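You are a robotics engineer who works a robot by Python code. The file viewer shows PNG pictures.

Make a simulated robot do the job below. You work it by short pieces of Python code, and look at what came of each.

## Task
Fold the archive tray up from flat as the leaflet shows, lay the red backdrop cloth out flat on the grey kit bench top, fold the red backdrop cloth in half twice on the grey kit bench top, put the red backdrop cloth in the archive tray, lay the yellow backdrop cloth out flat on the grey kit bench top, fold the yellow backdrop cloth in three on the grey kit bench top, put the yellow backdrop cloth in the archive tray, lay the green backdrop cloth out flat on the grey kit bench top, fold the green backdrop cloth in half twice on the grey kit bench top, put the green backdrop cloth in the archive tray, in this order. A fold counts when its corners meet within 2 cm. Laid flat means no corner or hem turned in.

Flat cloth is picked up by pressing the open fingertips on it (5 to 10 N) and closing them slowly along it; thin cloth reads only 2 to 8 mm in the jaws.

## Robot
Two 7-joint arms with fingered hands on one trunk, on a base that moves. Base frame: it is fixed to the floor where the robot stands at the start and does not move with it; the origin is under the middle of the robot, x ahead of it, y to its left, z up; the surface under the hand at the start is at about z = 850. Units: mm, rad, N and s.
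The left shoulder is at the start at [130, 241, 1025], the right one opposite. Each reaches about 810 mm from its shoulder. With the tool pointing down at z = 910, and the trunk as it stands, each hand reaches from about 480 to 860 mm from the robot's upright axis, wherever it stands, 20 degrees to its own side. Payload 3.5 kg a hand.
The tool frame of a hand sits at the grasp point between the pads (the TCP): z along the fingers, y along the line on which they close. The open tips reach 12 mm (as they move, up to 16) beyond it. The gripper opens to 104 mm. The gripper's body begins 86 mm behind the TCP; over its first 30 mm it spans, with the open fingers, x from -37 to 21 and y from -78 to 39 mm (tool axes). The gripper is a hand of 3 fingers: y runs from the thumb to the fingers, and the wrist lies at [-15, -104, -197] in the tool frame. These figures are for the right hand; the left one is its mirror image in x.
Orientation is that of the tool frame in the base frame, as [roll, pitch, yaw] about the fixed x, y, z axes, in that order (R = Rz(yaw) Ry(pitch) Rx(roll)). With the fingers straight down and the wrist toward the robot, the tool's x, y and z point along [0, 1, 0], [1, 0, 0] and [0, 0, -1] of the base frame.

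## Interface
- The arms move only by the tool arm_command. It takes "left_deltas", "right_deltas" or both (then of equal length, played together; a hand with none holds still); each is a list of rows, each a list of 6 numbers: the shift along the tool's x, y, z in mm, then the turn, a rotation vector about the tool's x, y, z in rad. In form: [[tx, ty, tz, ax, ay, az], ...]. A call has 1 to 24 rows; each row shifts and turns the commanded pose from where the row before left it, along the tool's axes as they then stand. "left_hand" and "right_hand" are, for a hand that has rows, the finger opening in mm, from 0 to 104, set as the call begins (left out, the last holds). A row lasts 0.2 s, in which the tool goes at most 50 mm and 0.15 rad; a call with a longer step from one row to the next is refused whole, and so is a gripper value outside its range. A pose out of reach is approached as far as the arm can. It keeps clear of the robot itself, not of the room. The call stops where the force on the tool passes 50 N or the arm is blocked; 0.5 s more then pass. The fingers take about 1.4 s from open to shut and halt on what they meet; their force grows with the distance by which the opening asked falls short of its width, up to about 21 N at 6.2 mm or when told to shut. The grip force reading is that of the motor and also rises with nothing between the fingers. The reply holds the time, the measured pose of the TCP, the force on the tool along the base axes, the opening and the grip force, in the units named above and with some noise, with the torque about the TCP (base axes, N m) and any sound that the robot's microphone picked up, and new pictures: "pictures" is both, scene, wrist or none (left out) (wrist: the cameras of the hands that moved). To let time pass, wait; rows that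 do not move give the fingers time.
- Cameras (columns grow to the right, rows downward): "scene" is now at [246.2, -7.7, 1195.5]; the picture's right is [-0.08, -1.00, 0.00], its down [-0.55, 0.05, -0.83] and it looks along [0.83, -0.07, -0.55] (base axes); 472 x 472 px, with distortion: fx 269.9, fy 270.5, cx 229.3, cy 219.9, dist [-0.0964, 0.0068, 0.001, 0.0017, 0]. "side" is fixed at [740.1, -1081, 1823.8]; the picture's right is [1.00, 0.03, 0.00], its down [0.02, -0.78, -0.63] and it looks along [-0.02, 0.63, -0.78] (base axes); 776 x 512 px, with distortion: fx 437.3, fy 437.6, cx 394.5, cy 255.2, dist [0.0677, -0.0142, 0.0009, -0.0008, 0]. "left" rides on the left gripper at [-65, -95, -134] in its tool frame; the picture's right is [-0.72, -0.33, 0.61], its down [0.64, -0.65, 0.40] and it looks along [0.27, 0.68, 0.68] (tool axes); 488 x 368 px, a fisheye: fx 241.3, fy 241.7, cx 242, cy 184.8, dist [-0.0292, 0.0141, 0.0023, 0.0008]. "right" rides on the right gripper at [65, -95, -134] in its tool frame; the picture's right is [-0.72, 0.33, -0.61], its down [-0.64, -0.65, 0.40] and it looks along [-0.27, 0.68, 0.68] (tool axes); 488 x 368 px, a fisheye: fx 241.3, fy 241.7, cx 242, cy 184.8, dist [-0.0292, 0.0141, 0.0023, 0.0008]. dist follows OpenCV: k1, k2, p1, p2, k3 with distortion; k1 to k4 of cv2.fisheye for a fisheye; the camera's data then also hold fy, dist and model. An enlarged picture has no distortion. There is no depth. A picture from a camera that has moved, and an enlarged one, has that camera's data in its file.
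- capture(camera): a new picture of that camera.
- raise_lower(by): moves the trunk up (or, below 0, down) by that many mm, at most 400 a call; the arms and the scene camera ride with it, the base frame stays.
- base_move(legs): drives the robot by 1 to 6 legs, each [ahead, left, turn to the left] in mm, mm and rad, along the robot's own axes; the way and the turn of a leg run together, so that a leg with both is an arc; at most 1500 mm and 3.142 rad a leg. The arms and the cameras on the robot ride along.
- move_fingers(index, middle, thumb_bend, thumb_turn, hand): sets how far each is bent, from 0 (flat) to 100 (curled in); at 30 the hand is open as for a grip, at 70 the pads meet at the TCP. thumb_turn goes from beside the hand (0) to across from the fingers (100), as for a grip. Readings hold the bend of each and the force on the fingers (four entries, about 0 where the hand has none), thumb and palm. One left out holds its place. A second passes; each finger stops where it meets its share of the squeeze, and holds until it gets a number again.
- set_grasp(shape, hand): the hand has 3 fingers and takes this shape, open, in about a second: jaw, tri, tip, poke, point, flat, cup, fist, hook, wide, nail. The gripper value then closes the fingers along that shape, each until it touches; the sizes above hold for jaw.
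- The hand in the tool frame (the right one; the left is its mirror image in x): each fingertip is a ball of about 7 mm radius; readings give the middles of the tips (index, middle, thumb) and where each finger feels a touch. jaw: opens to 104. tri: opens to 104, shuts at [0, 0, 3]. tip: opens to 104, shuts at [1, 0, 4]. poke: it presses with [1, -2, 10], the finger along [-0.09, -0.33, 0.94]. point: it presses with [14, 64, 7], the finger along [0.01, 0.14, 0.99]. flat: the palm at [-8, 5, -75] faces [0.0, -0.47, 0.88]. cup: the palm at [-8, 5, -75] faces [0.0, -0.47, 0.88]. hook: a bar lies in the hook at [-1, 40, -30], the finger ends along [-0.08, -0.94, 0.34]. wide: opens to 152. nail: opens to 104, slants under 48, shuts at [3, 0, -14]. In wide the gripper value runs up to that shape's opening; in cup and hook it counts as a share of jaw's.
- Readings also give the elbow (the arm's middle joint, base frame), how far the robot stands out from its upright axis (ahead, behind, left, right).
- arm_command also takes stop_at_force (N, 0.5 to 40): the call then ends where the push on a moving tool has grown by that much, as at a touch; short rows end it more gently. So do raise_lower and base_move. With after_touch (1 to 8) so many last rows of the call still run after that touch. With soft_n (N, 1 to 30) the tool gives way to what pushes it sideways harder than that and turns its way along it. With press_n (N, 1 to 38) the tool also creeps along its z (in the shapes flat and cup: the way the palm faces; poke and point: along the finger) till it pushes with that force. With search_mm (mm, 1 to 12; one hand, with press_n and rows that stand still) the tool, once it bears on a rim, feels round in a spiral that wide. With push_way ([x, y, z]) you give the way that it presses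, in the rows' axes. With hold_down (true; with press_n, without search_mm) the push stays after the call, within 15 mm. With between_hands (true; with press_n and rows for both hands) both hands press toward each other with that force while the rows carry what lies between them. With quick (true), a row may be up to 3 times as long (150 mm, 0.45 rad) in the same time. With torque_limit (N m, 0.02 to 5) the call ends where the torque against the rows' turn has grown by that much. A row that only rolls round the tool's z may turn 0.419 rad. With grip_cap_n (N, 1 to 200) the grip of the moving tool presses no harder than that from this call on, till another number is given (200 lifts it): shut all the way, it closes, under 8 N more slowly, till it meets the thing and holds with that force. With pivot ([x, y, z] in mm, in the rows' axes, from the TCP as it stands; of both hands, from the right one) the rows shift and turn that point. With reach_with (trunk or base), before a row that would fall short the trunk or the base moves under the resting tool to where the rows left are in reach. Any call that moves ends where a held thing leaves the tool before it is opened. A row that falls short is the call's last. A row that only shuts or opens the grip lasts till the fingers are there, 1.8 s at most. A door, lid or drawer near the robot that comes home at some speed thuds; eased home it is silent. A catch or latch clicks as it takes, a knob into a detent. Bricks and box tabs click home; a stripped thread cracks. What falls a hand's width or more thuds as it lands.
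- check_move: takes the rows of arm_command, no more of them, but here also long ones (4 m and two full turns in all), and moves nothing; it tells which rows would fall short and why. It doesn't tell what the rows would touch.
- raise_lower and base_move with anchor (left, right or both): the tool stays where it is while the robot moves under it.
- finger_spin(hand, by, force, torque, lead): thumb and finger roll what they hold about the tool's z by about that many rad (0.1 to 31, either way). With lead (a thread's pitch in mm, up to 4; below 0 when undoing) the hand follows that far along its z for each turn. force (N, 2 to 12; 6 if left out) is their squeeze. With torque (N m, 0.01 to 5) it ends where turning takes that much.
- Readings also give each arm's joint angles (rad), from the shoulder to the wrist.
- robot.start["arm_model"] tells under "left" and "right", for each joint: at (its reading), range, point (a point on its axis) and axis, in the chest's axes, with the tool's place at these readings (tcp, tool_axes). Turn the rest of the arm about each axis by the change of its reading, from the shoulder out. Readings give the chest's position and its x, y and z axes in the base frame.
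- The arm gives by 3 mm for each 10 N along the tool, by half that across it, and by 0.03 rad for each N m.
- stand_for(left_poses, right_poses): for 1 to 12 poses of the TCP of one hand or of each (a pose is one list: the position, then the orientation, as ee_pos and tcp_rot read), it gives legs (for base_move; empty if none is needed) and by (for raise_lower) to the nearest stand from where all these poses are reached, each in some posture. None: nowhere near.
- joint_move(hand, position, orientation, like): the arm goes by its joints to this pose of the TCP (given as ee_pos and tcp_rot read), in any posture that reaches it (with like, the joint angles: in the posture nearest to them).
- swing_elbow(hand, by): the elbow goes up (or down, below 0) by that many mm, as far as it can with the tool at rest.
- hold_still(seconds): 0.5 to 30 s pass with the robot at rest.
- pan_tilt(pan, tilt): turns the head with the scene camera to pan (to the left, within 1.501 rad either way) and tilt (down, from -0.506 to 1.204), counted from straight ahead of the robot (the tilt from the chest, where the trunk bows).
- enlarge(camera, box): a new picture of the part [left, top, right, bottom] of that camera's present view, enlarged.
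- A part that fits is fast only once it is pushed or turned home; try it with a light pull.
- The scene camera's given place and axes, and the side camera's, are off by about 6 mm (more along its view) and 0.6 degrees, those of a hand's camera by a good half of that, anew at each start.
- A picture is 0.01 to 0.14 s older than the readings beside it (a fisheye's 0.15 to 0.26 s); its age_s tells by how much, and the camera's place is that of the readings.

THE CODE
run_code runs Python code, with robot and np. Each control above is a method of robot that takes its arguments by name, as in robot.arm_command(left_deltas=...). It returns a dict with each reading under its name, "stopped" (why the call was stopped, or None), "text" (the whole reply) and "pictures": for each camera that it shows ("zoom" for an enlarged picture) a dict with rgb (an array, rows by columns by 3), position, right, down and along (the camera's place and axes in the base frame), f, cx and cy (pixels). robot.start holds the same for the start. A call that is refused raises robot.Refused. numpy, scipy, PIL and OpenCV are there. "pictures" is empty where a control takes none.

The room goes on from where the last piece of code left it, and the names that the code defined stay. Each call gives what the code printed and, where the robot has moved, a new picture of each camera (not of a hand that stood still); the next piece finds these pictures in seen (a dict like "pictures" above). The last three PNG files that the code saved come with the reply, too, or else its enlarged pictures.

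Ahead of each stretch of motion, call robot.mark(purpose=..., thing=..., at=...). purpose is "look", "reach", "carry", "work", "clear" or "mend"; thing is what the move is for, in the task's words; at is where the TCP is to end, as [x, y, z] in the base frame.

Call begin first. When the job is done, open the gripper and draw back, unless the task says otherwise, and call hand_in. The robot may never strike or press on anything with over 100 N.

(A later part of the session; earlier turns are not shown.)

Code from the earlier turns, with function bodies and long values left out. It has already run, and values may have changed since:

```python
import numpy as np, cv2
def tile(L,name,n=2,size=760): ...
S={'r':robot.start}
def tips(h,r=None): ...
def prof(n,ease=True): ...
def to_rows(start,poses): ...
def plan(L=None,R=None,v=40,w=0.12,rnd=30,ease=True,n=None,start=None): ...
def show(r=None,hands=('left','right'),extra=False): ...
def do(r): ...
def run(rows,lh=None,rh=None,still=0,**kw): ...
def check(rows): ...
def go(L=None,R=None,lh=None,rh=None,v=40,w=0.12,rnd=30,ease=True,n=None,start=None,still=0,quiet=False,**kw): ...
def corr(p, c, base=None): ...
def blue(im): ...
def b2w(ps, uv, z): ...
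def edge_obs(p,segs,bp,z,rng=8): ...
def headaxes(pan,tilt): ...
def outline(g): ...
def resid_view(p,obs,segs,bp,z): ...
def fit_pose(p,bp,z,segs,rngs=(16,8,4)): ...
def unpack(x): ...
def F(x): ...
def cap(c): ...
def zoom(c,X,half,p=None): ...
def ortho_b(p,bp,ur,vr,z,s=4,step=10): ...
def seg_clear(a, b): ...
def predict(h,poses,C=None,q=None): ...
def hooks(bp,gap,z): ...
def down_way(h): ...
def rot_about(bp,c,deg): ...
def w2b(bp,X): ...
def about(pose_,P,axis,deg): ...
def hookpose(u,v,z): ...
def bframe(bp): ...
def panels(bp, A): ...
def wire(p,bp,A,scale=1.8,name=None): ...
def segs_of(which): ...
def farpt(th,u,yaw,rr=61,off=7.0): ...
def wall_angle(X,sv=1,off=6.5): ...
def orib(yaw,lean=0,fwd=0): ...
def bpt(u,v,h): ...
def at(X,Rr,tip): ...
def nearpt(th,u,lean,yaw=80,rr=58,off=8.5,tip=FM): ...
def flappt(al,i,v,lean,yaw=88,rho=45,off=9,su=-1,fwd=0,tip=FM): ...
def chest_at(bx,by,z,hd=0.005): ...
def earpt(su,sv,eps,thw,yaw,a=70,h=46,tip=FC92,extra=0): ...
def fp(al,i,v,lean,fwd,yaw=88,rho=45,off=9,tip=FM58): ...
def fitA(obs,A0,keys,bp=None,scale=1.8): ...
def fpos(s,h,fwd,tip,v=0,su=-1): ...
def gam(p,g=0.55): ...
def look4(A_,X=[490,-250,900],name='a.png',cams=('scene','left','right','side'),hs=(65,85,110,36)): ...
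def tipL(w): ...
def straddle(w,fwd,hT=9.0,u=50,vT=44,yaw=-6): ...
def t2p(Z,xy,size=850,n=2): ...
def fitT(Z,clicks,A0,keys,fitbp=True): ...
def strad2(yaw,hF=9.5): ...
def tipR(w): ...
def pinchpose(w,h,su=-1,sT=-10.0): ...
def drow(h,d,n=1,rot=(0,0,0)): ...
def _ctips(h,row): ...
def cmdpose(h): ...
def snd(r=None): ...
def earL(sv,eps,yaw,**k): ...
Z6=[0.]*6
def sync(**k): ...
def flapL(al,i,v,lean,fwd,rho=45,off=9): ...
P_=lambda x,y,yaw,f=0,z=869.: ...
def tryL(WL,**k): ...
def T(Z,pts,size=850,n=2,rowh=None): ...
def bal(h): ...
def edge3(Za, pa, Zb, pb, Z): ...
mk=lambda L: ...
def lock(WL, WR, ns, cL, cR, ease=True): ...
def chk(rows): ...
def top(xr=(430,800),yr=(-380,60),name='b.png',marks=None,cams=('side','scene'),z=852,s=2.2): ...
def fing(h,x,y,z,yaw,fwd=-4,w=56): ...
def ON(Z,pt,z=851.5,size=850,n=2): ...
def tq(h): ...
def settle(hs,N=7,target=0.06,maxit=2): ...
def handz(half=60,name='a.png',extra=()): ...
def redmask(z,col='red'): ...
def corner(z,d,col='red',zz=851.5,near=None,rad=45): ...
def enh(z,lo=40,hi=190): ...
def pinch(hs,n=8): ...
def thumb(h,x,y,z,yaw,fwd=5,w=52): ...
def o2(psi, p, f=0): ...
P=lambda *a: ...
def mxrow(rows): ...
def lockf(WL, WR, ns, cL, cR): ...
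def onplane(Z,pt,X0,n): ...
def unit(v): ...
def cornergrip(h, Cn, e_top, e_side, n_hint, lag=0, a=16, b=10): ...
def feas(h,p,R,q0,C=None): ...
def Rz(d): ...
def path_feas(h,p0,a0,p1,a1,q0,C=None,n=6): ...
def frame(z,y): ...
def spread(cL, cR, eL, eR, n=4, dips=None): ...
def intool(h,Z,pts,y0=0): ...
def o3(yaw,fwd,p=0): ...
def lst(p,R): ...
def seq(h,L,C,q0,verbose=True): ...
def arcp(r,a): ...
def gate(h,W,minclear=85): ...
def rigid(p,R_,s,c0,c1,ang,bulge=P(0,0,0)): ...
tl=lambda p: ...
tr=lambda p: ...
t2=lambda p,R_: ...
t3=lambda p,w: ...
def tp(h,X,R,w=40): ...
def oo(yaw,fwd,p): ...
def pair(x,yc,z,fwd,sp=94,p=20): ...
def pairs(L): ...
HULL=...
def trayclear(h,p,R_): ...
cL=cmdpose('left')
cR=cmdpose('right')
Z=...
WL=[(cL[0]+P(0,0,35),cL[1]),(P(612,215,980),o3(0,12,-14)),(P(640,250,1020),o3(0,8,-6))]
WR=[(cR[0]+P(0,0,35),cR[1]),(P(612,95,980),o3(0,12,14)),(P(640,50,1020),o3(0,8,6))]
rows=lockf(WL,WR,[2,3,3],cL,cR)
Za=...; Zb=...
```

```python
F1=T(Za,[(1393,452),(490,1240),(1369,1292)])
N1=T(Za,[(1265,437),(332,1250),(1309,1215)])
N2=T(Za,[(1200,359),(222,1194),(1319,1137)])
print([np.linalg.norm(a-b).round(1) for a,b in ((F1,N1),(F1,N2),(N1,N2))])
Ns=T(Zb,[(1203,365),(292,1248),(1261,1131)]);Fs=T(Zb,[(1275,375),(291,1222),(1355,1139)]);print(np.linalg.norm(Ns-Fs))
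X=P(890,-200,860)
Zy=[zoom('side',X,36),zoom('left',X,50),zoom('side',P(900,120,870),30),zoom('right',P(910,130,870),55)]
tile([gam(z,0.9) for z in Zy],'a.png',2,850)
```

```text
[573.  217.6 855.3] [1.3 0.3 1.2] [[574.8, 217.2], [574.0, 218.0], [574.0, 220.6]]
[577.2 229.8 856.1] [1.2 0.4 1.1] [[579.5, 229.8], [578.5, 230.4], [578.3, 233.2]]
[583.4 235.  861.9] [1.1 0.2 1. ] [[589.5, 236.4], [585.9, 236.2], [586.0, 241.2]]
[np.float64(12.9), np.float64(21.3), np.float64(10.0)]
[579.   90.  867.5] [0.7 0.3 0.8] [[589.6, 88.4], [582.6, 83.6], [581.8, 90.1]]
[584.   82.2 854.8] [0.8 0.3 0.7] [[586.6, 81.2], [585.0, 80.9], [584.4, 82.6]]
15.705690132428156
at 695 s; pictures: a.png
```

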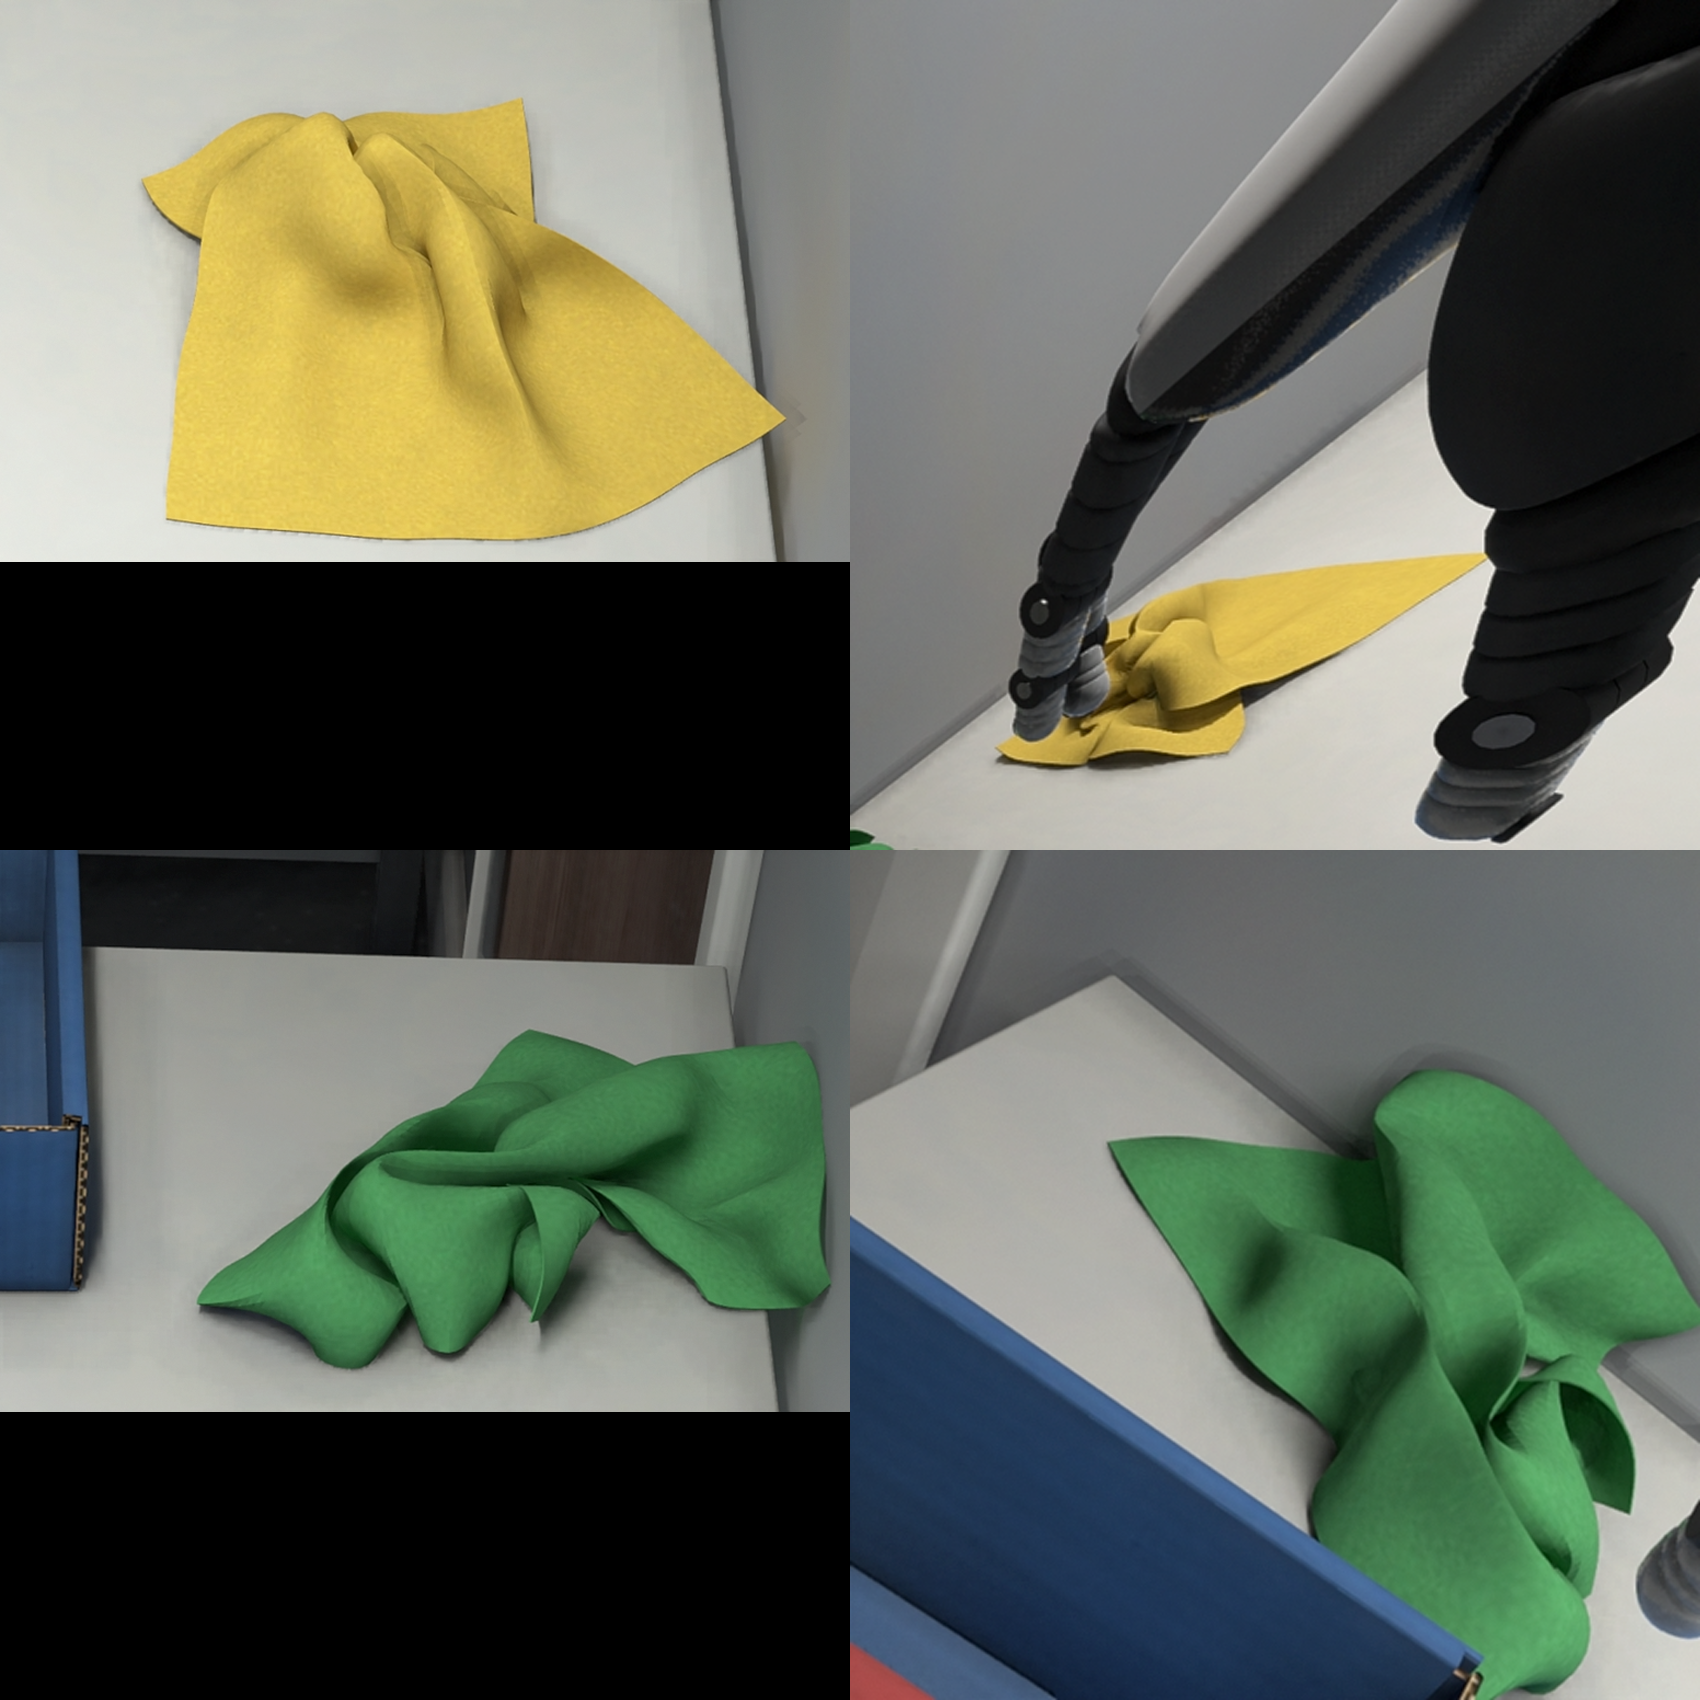

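```python
for pt in [(1500,432),(1600,415),(1690,396)]: ON(Za,pt,855)
for pt in [(1500,362),(1600,329),(1690,308)]: ON(Za,pt,857)
for pt in [(330,645),(400,628),(480,605)]: ON(Zb,pt,855)
for pt in [(330,622),(400,606),(480,590)]: ON(Zb,pt,858)
cL=cmdpose('left');cR=cmdpose('right')
tl=thumb('left',574.5,200,868,-35,14,40);fr=fing('right',603,116,876,35,-9,40)
WL=[(P(610,200,960),oo(-20,12,-4)),(tl[0]+P(0,0,25),tl[1]),tl]
WR=[(P(600,95,965),oo(20,0,4)),(fr[0]+P(0,0,25),fr[1]),fr]
print(tl[0],fr[0],[(trayclear('left',*a),trayclear('right',*b)) for a,b in zip(WL,WR)])
rows=lockf(WL,WR,[4,4,3],cL,cR)
print(chk(rows),gate('right',WR))
```

```text
[571.9 206.1 855. ]
[571.3 196.4 855. ]
[571.2 187.5 855. ]
[578.2 205.8 857. ]
[579.3 195.9 857. ]
[579.4 187.  857. ]
[571.9 191.2 855. ]
[572.4 169.2 855. ]
[574.1 143.4 855. ]
[577.9 190.7 858. ]
[578.1 168.5 858. ]
[577.4 142.7 858. ]
[595.4 184.8 877.1] [580.1 103.2 883.9] [((49.6, 2, 3), (39.8, 2, 2)), ((29.5, 5, 3), (28.0, 3, 2)), ((16.4, 5, 3), (18.8, 4, 2))]
11 rows [(np.float64(24.1), np.float64(0.097)), (np.float64(24.0), np.float64(0.104))] every row is in reach
left fingertips at the last pose, as now bent (base frame): [[635.0, 150.0, 886.0], [645.0, 164.0, 886.0], [554.0, 214.0, 861.0]]
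right fingertips at the last pose, as now bent (base frame): [[619.0, 138.0, 872.0], [629.0, 124.0, 872.0], [536.0, 72.0, 889.0]]
right [(0.0, 0.0, 0.59, 6.0, 336.0), (0.0, 0.0, 0.64, 6.0, 347.0), (0.0, 0.0, 0.7, 6.0, 348.0)]
True True
at 695 s; pictures: scene, side
```

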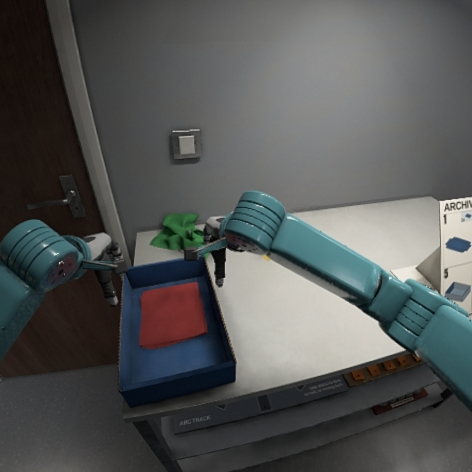

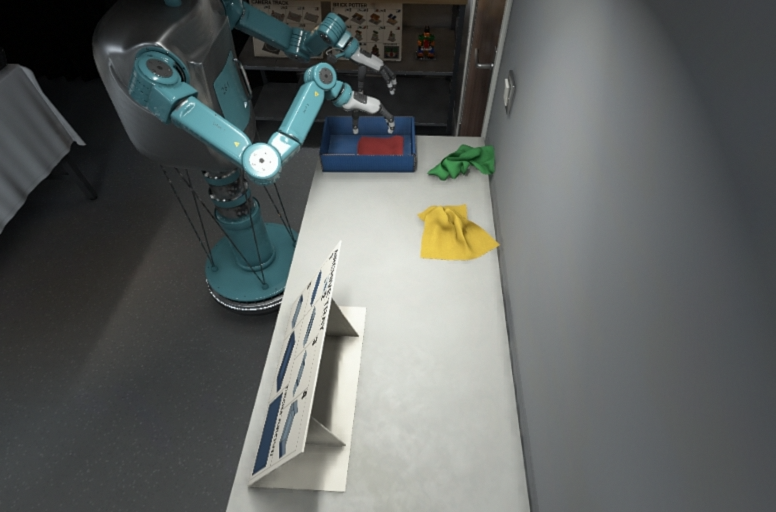

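```python
def hull(h,p,R_,w=0):
    H=[(np.array(c,float),r_) for c,r_ in HULL]
    sh={0:-w/2,1:w/2,2:w/2,3:-w*0.38,4:-w*0.2,7:w*0.33,8:w*0.18,9:w*0.18}
    return [(p+R_@((c+P(0,sh.get(i,0),0))*(P(-1,1,1) if h=='left' else 1)),r_) for i,(c,r_) in enumerate(H)]
def handgap(a,b,wl=0,wr=0):
    return min((round(float(np.linalg.norm(x-y)-r1-r2),1),i,j) for i,(x,r1) in enumerate(hull('left',*a,wl)) for j,(y,r2) in enumerate(hull('right',*b,wr)))
tl=thumb('left',574.5,197,866,-22,14,30);fr=fing('right',603,113,874,30,-9,30)
WL=[(P(610,210,960),oo(-14,12,-4)),(tl[0]+P(0,0,25),tl[1]),tl]
WR=[(P(602,90,965),oo(18,0,4)),(fr[0]+P(0,0,25),fr[1]),fr]
print([(trayclear('left',*a),trayclear('right',*b),handgap(a,b,30,30)) for a,b in zip(WL,WR)])
rows=lockf(WL,WR,[4,4,3],cL,cR)
if chk(rows) and gate('right',WR):
    robot.mark(purpose='mend',thing='red backdrop cloth',at=[float(v) for v in tl[0]])
    run(rows,lh=30,rh=30)
    show(S['r'],extra=True)
    X=P(577,205,857)
    Za=[zoom('side',X,16),zoom('scene',P(590,160,857),50),zoom('left',X,45),zoom('right',X,35)]
    tile([gam(z,0.55) for z in Za],'a.png',2,850)
```

```text
[((40.5, 2, 3), (36.2, 2, 2), (37.0, 15, 15)), ((34.7, 5, 3), (31.0, 3, 2), (14.5, 9, 9)), ((25.0, 6, 3), (22.5, 4, 2), (14.5, 9, 9))]
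11 rows [(np.float64(21.1), np.float64(0.074)), (np.float64(21.9), np.float64(0.094))] every row is in reach
left fingertips at the last pose, as now bent (base frame): [[640.0, 163.0, 883.0], [647.0, 179.0, 883.0], [546.0, 208.0, 858.0]]
right fingertips at the last pose, as now bent (base frame): [[625.0, 136.0, 869.0], [634.0, 121.0, 869.0], [537.0, 78.0, 886.0]]
right [(0.0, 0.0, 0.58, 6.0, 335.0), (0.0, 0.0, 0.62, 6.0, 351.0), (0.0, 0.0, 0.68, 6.0, 352.0)]
t 698.1 stopped: None base [81.4, 138.8, 0.003]
  left [593.  188.5 872.7] z [ 0.2 -0.1 -1. ] y [ 0.9 -0.4  0.2] F [0.0, 0.7, -1.0] w 28.9 g 0.1 ff [0.0, 0.1, 0.0, 0.0, 0.0, 0.0]
    q [0.635, 0.408, -0.946, 1.812, 0.145, -1.054, 0.695] elbow [291.3, 478.2, 1004.5] tips [[611.5, 174.7, 873.9], [617.4, 191.2, 874.0], [572.3, 196.0, 863.6]]
  right [583.1 104.6 879.8] z [-0.1 -0.1 -1. ] y [ 0.9  0.5 -0.1] F [0.3, 0.1, 0.0] w 28.5 g 0.1 ff [0.0, 0.0, 0.1, 0.0, 0.1, 0.1]
    q [0.96, 0.319, -1.084, 1.583, 0.654, -1.321, 0.517] elbow [367.3, -170.6, 1058.0] tips [[598.4, 119.8, 872.7], [606.9, 106.6, 872.1], [563.2, 92.8, 880.5]]
   left joints allow a turn about the tool's z of : [3.491, -0.873]
   right joints allow a turn about the tool's z of : [1.92, -1.396]
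   stops so far : 1, the hardest at 67 N
at 698 s; pictures: scene, right, left, side, a.png
```

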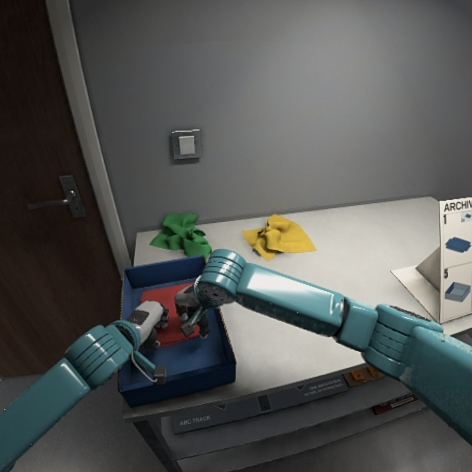

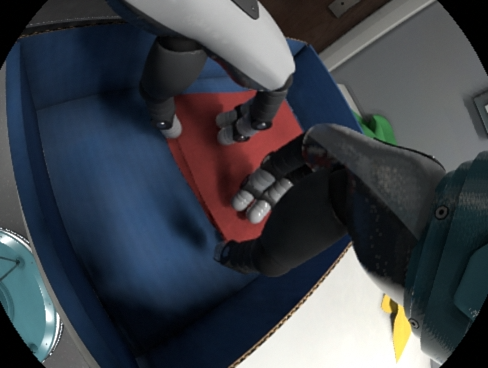

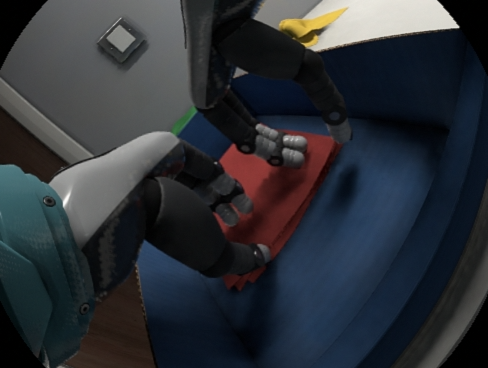

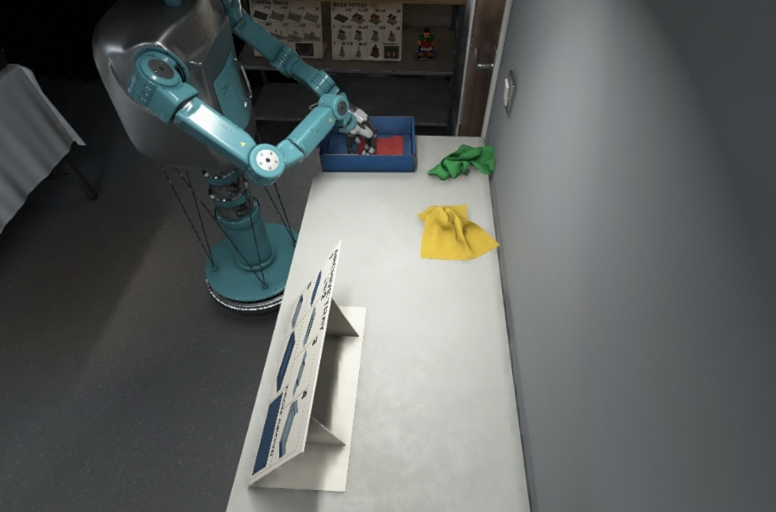

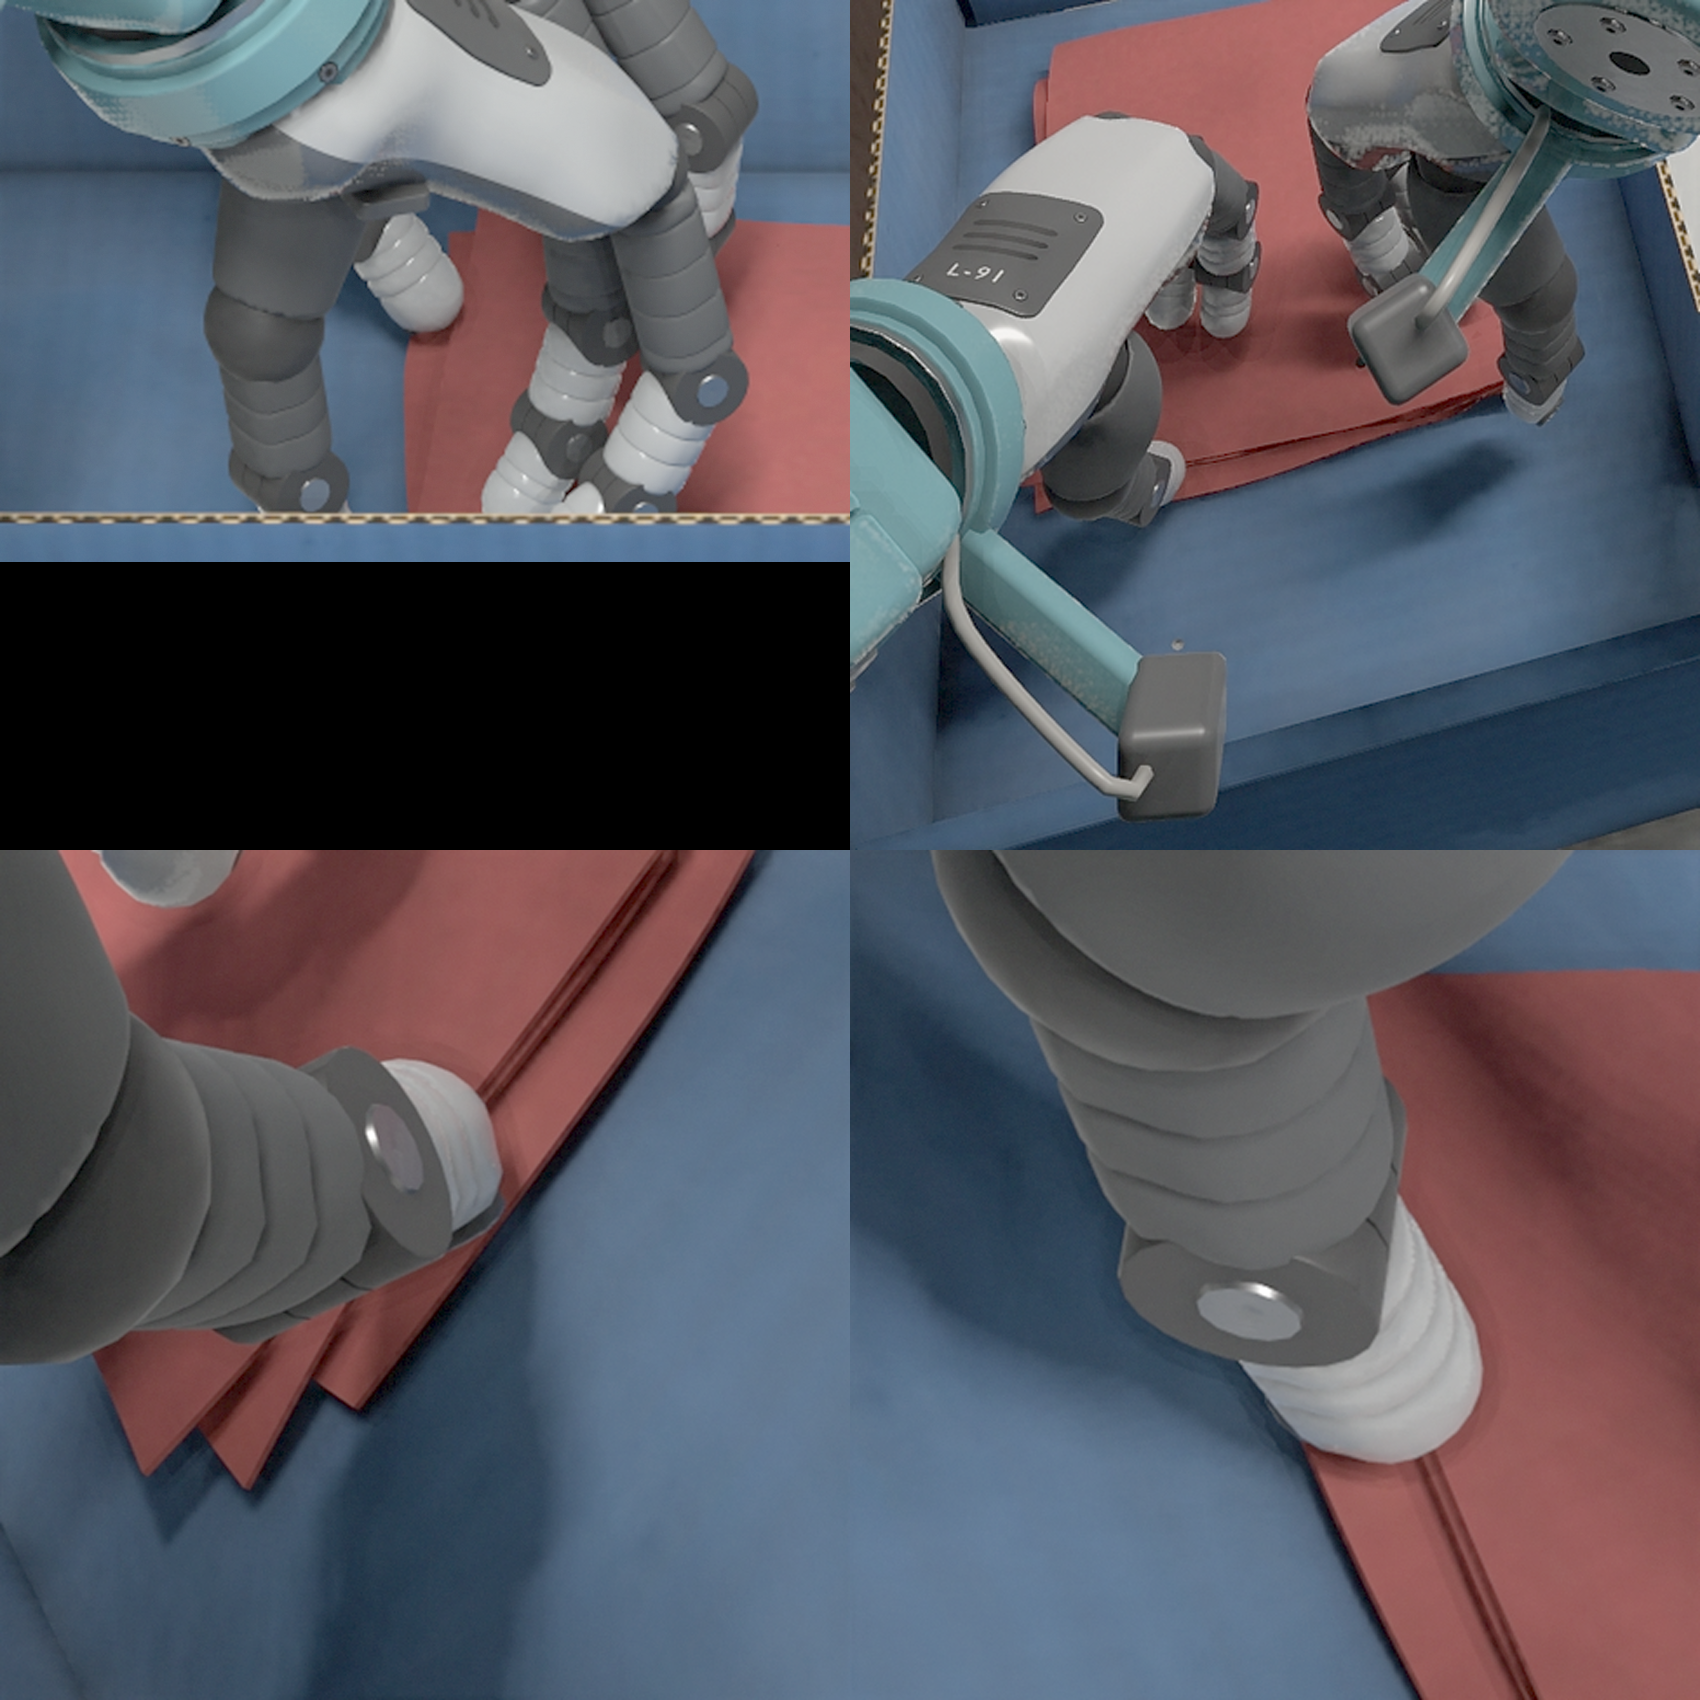

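```python
ON(Za,(560,1135),855);ON(Za,(520,1075),857)
run({'left':drow('left',[2,0,-0.5],1),'right':drow('right',[0,0,-6],1)})
do(robot.arm_command(left_deltas=[Z6]*5,right_deltas=[Z6]*5,press_n=3))
show(S['r'],extra=True)
X=P(577,215,857)
Za=[zoom('left',P(590,105,857),45),zoom('scene',P(590,160,857),50),zoom('left',X,45),zoom('right',X,35)]
tile([gam(z,0.55) for z in Za],'a.png',2,850)
```

```text
[572.5 189.6 855. ]
[578.8 187.8 857. ]
t 700.4 stopped: None base [81.5, 138.8, 0.003]
  left [596.  187.9 870.3] z [ 0.2 -0.1 -1. ] y [ 0.9 -0.4  0.2] F [0.7, 0.4, 1.4] w 32.2 g 0.1 ff [0.0, 0.0, 0.0, 0.1, 0.0, 0.0]
    q [0.639, 0.401, -0.946, 1.794, 0.145, -1.045, 0.691] elbow [291.7, 477.7, 1003.9] tips [[614.5, 174.1, 871.5], [620.4, 190.6, 871.6], [576.4, 195.9, 862.3]]
  right [582.9 105.4 870.6] z [-0.1 -0.1 -1. ] y [ 0.9  0.5 -0.1] F [1.2, 0.7, 3.4] w 28.8 g 0.0 ff [0.0, 0.0, 0.0, 0.0, 0.1, 0.0]
    q [0.944, 0.321, -1.089, 1.571, 0.641, -1.297, 0.515] elbow [363.5, -172.0, 1055.2] tips [[598.2, 120.6, 863.6], [606.7, 107.4, 863.1], [563.0, 93.6, 871.1]]
   left_mean force : [-0.31, 0.35, 1.62]
   right_mean force : [0.43, 0.22, 1.32]
   left joints allow a turn about the tool's z of : [3.491, -0.873]
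   right joints allow a turn about the tool's z of : [1.92, -1.396]
   stops so far : 1, the hardest at 67 N
at 700 s; pictures: scene, right, left, side, a.png
```

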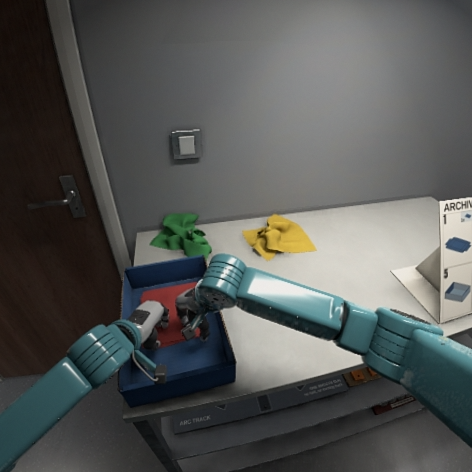

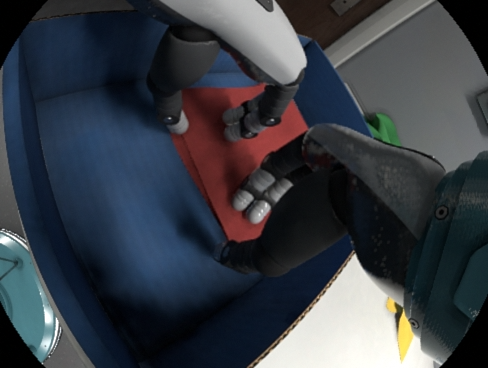

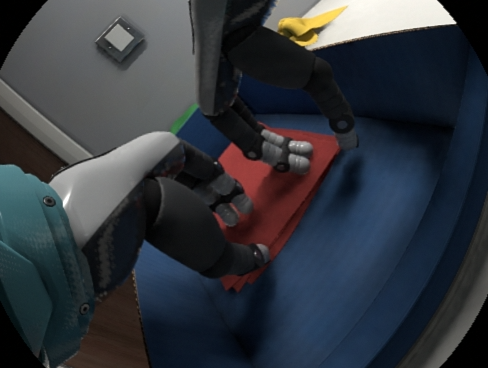

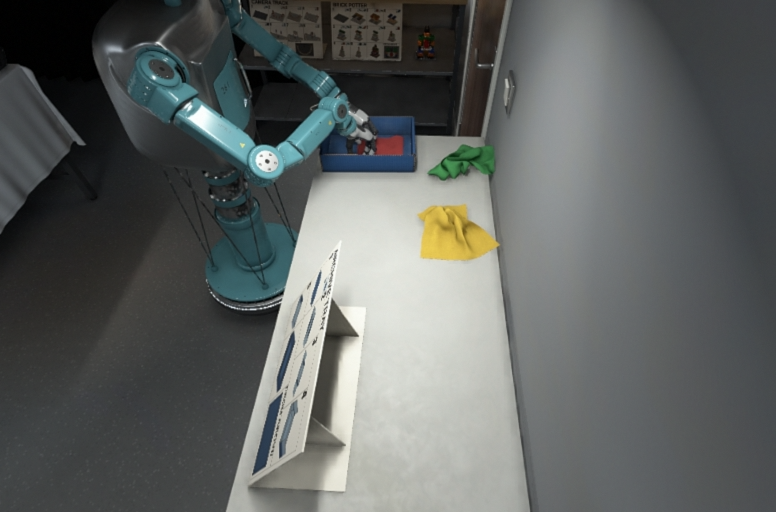

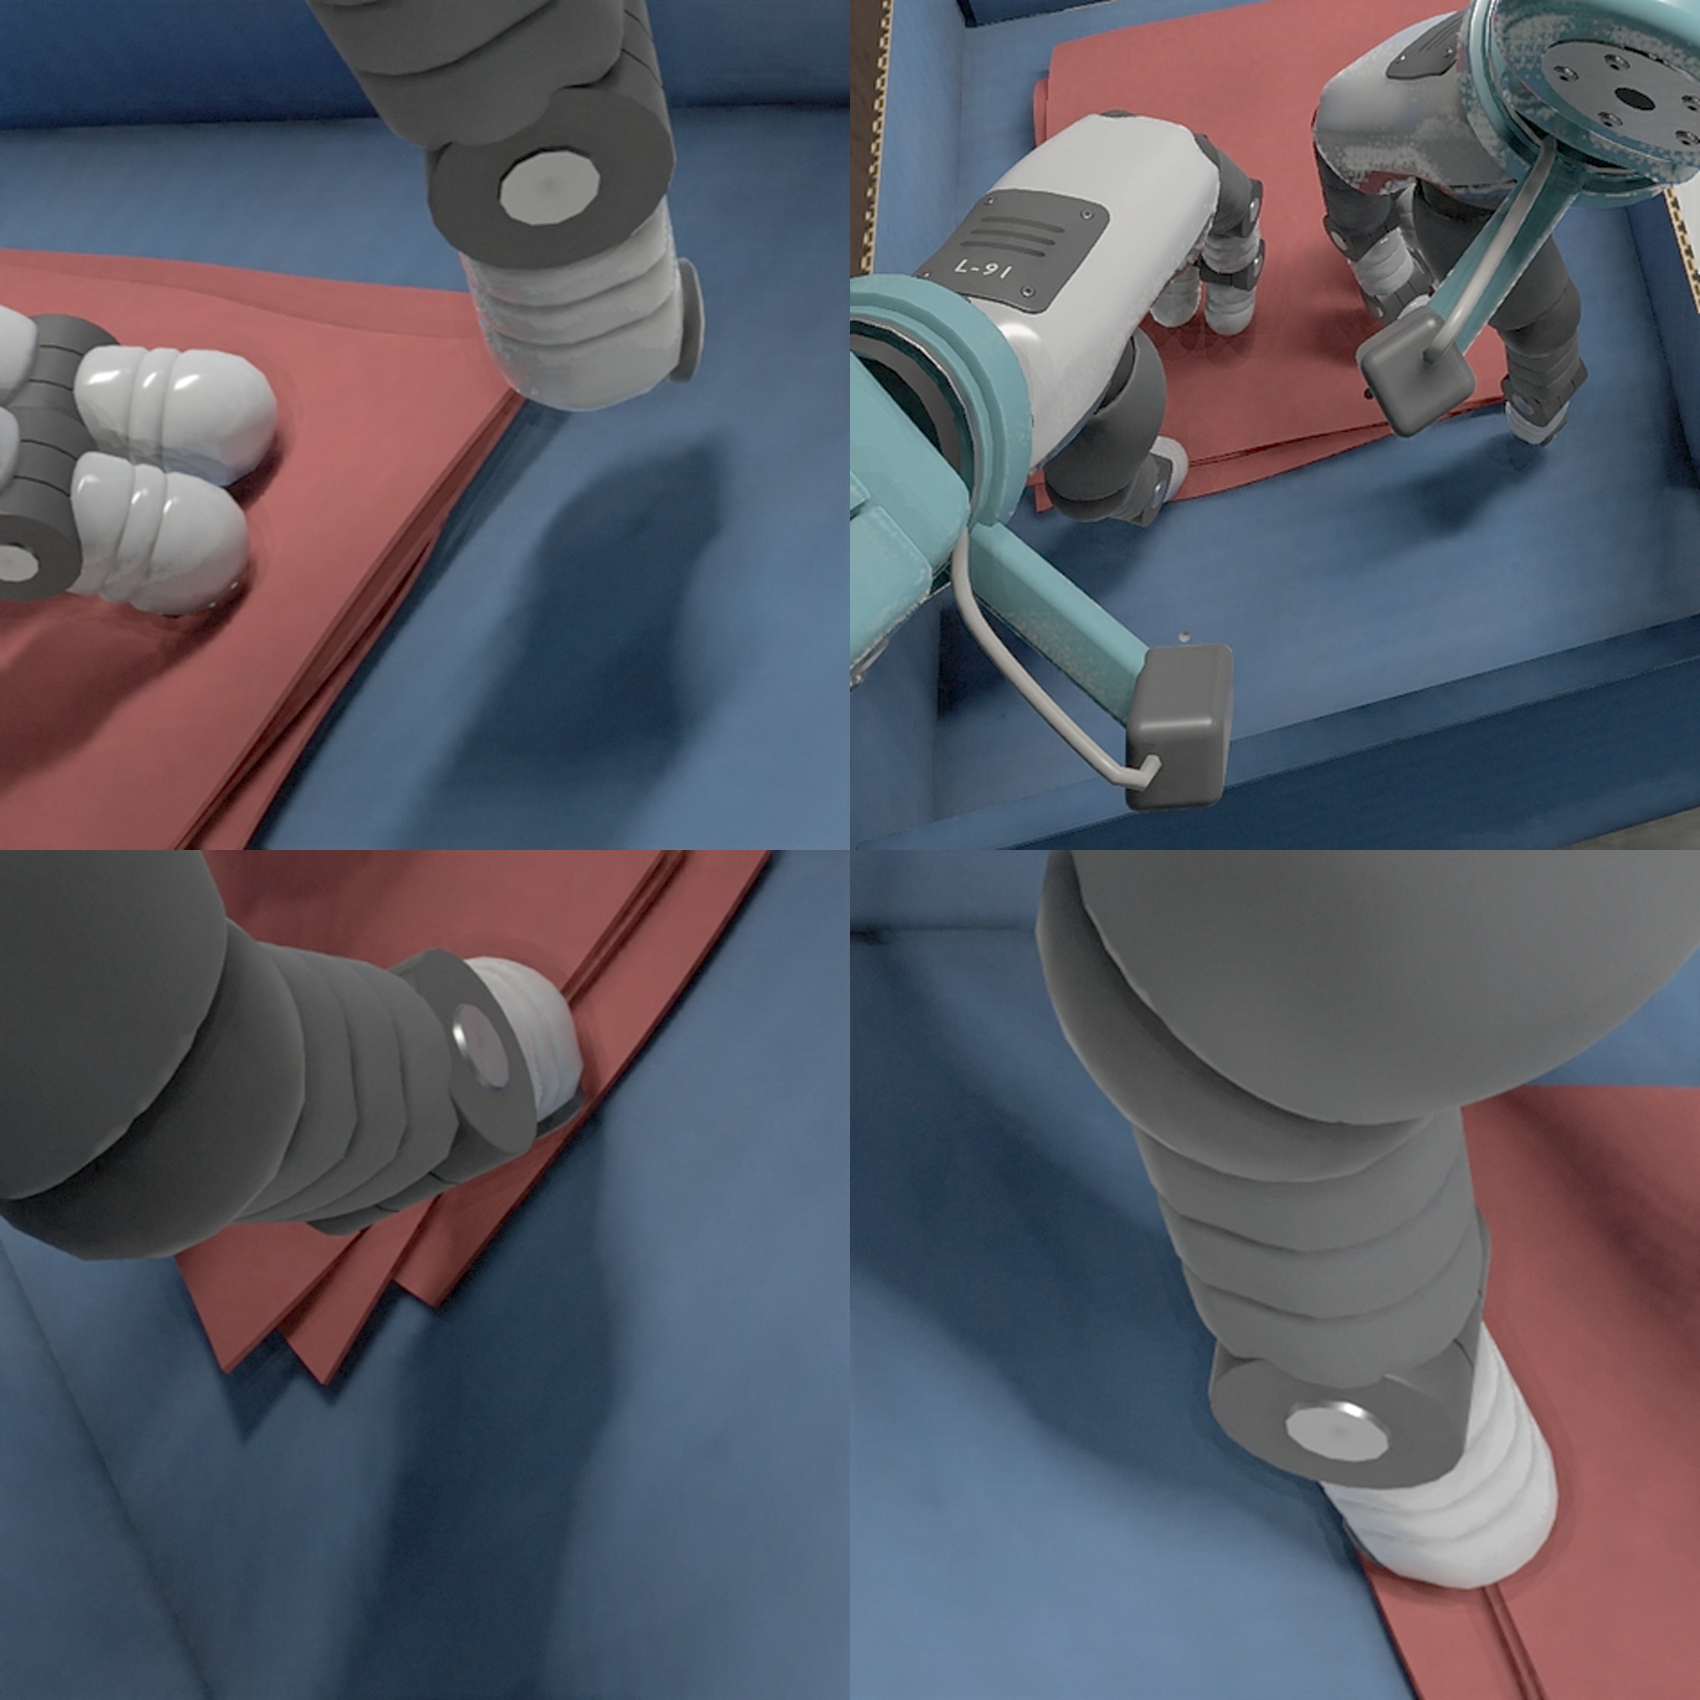

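```python
do(robot.arm_command(left_deltas=[Z6]*3,press_n=5,hold_down=True))
do(robot.arm_command(right_deltas=drow('right',[-1,-7,0],3)+[Z6],press_n=1.5))
show(S['r'],extra=True)
Za=[zoom('left',P(590,105,857),45),zoom('scene',P(590,160,857),50),zoom('left',X,45),zoom('side',X,16)]
tile([gam(z,0.55) for z in Za],'a.png',2,850)
```

```text
t 702.8 stopped: None base [81.5, 138.8, 0.003]
  left [596.3 188.1 870.7] z [ 0.2 -0.1 -1. ] y [ 0.9 -0.4  0.2] F [0.4, -0.1, 4.5] w 30.6 g 0.2 ff [0.0, 0.0, 0.0, 0.1, 0.1, 0.0]
    q [0.639, 0.401, -0.944, 1.794, 0.147, -1.044, 0.689] elbow [291.7, 477.7, 1003.9] tips [[614.8, 174.3, 871.9], [620.7, 190.8, 872.0], [576.6, 196.0, 862.2]]
  right [581.1  97.3 871.6] z [-0.1 -0.1 -1. ] y [ 0.9  0.5 -0.1] F [0.3, 0.4, 0.6] w 29.5 g 0.1 ff [0.0, 0.1, 0.1, 0.0, 0.0, 0.0]
    q [0.939, 0.342, -1.082, 1.588, 0.648, -1.299, 0.51] elbow [363.5, -179.4, 1056.2] tips [[596.4, 112.5, 864.6], [604.9, 99.3, 864.0], [561.2, 85.5, 872.2]]
   left_still pressing with : 5
   right joints allow a turn about the tool's z of : [1.92, -1.571]
   stops so far : 1, the hardest at 67 N
at 703 s; pictures: scene, right, side, a.png
```

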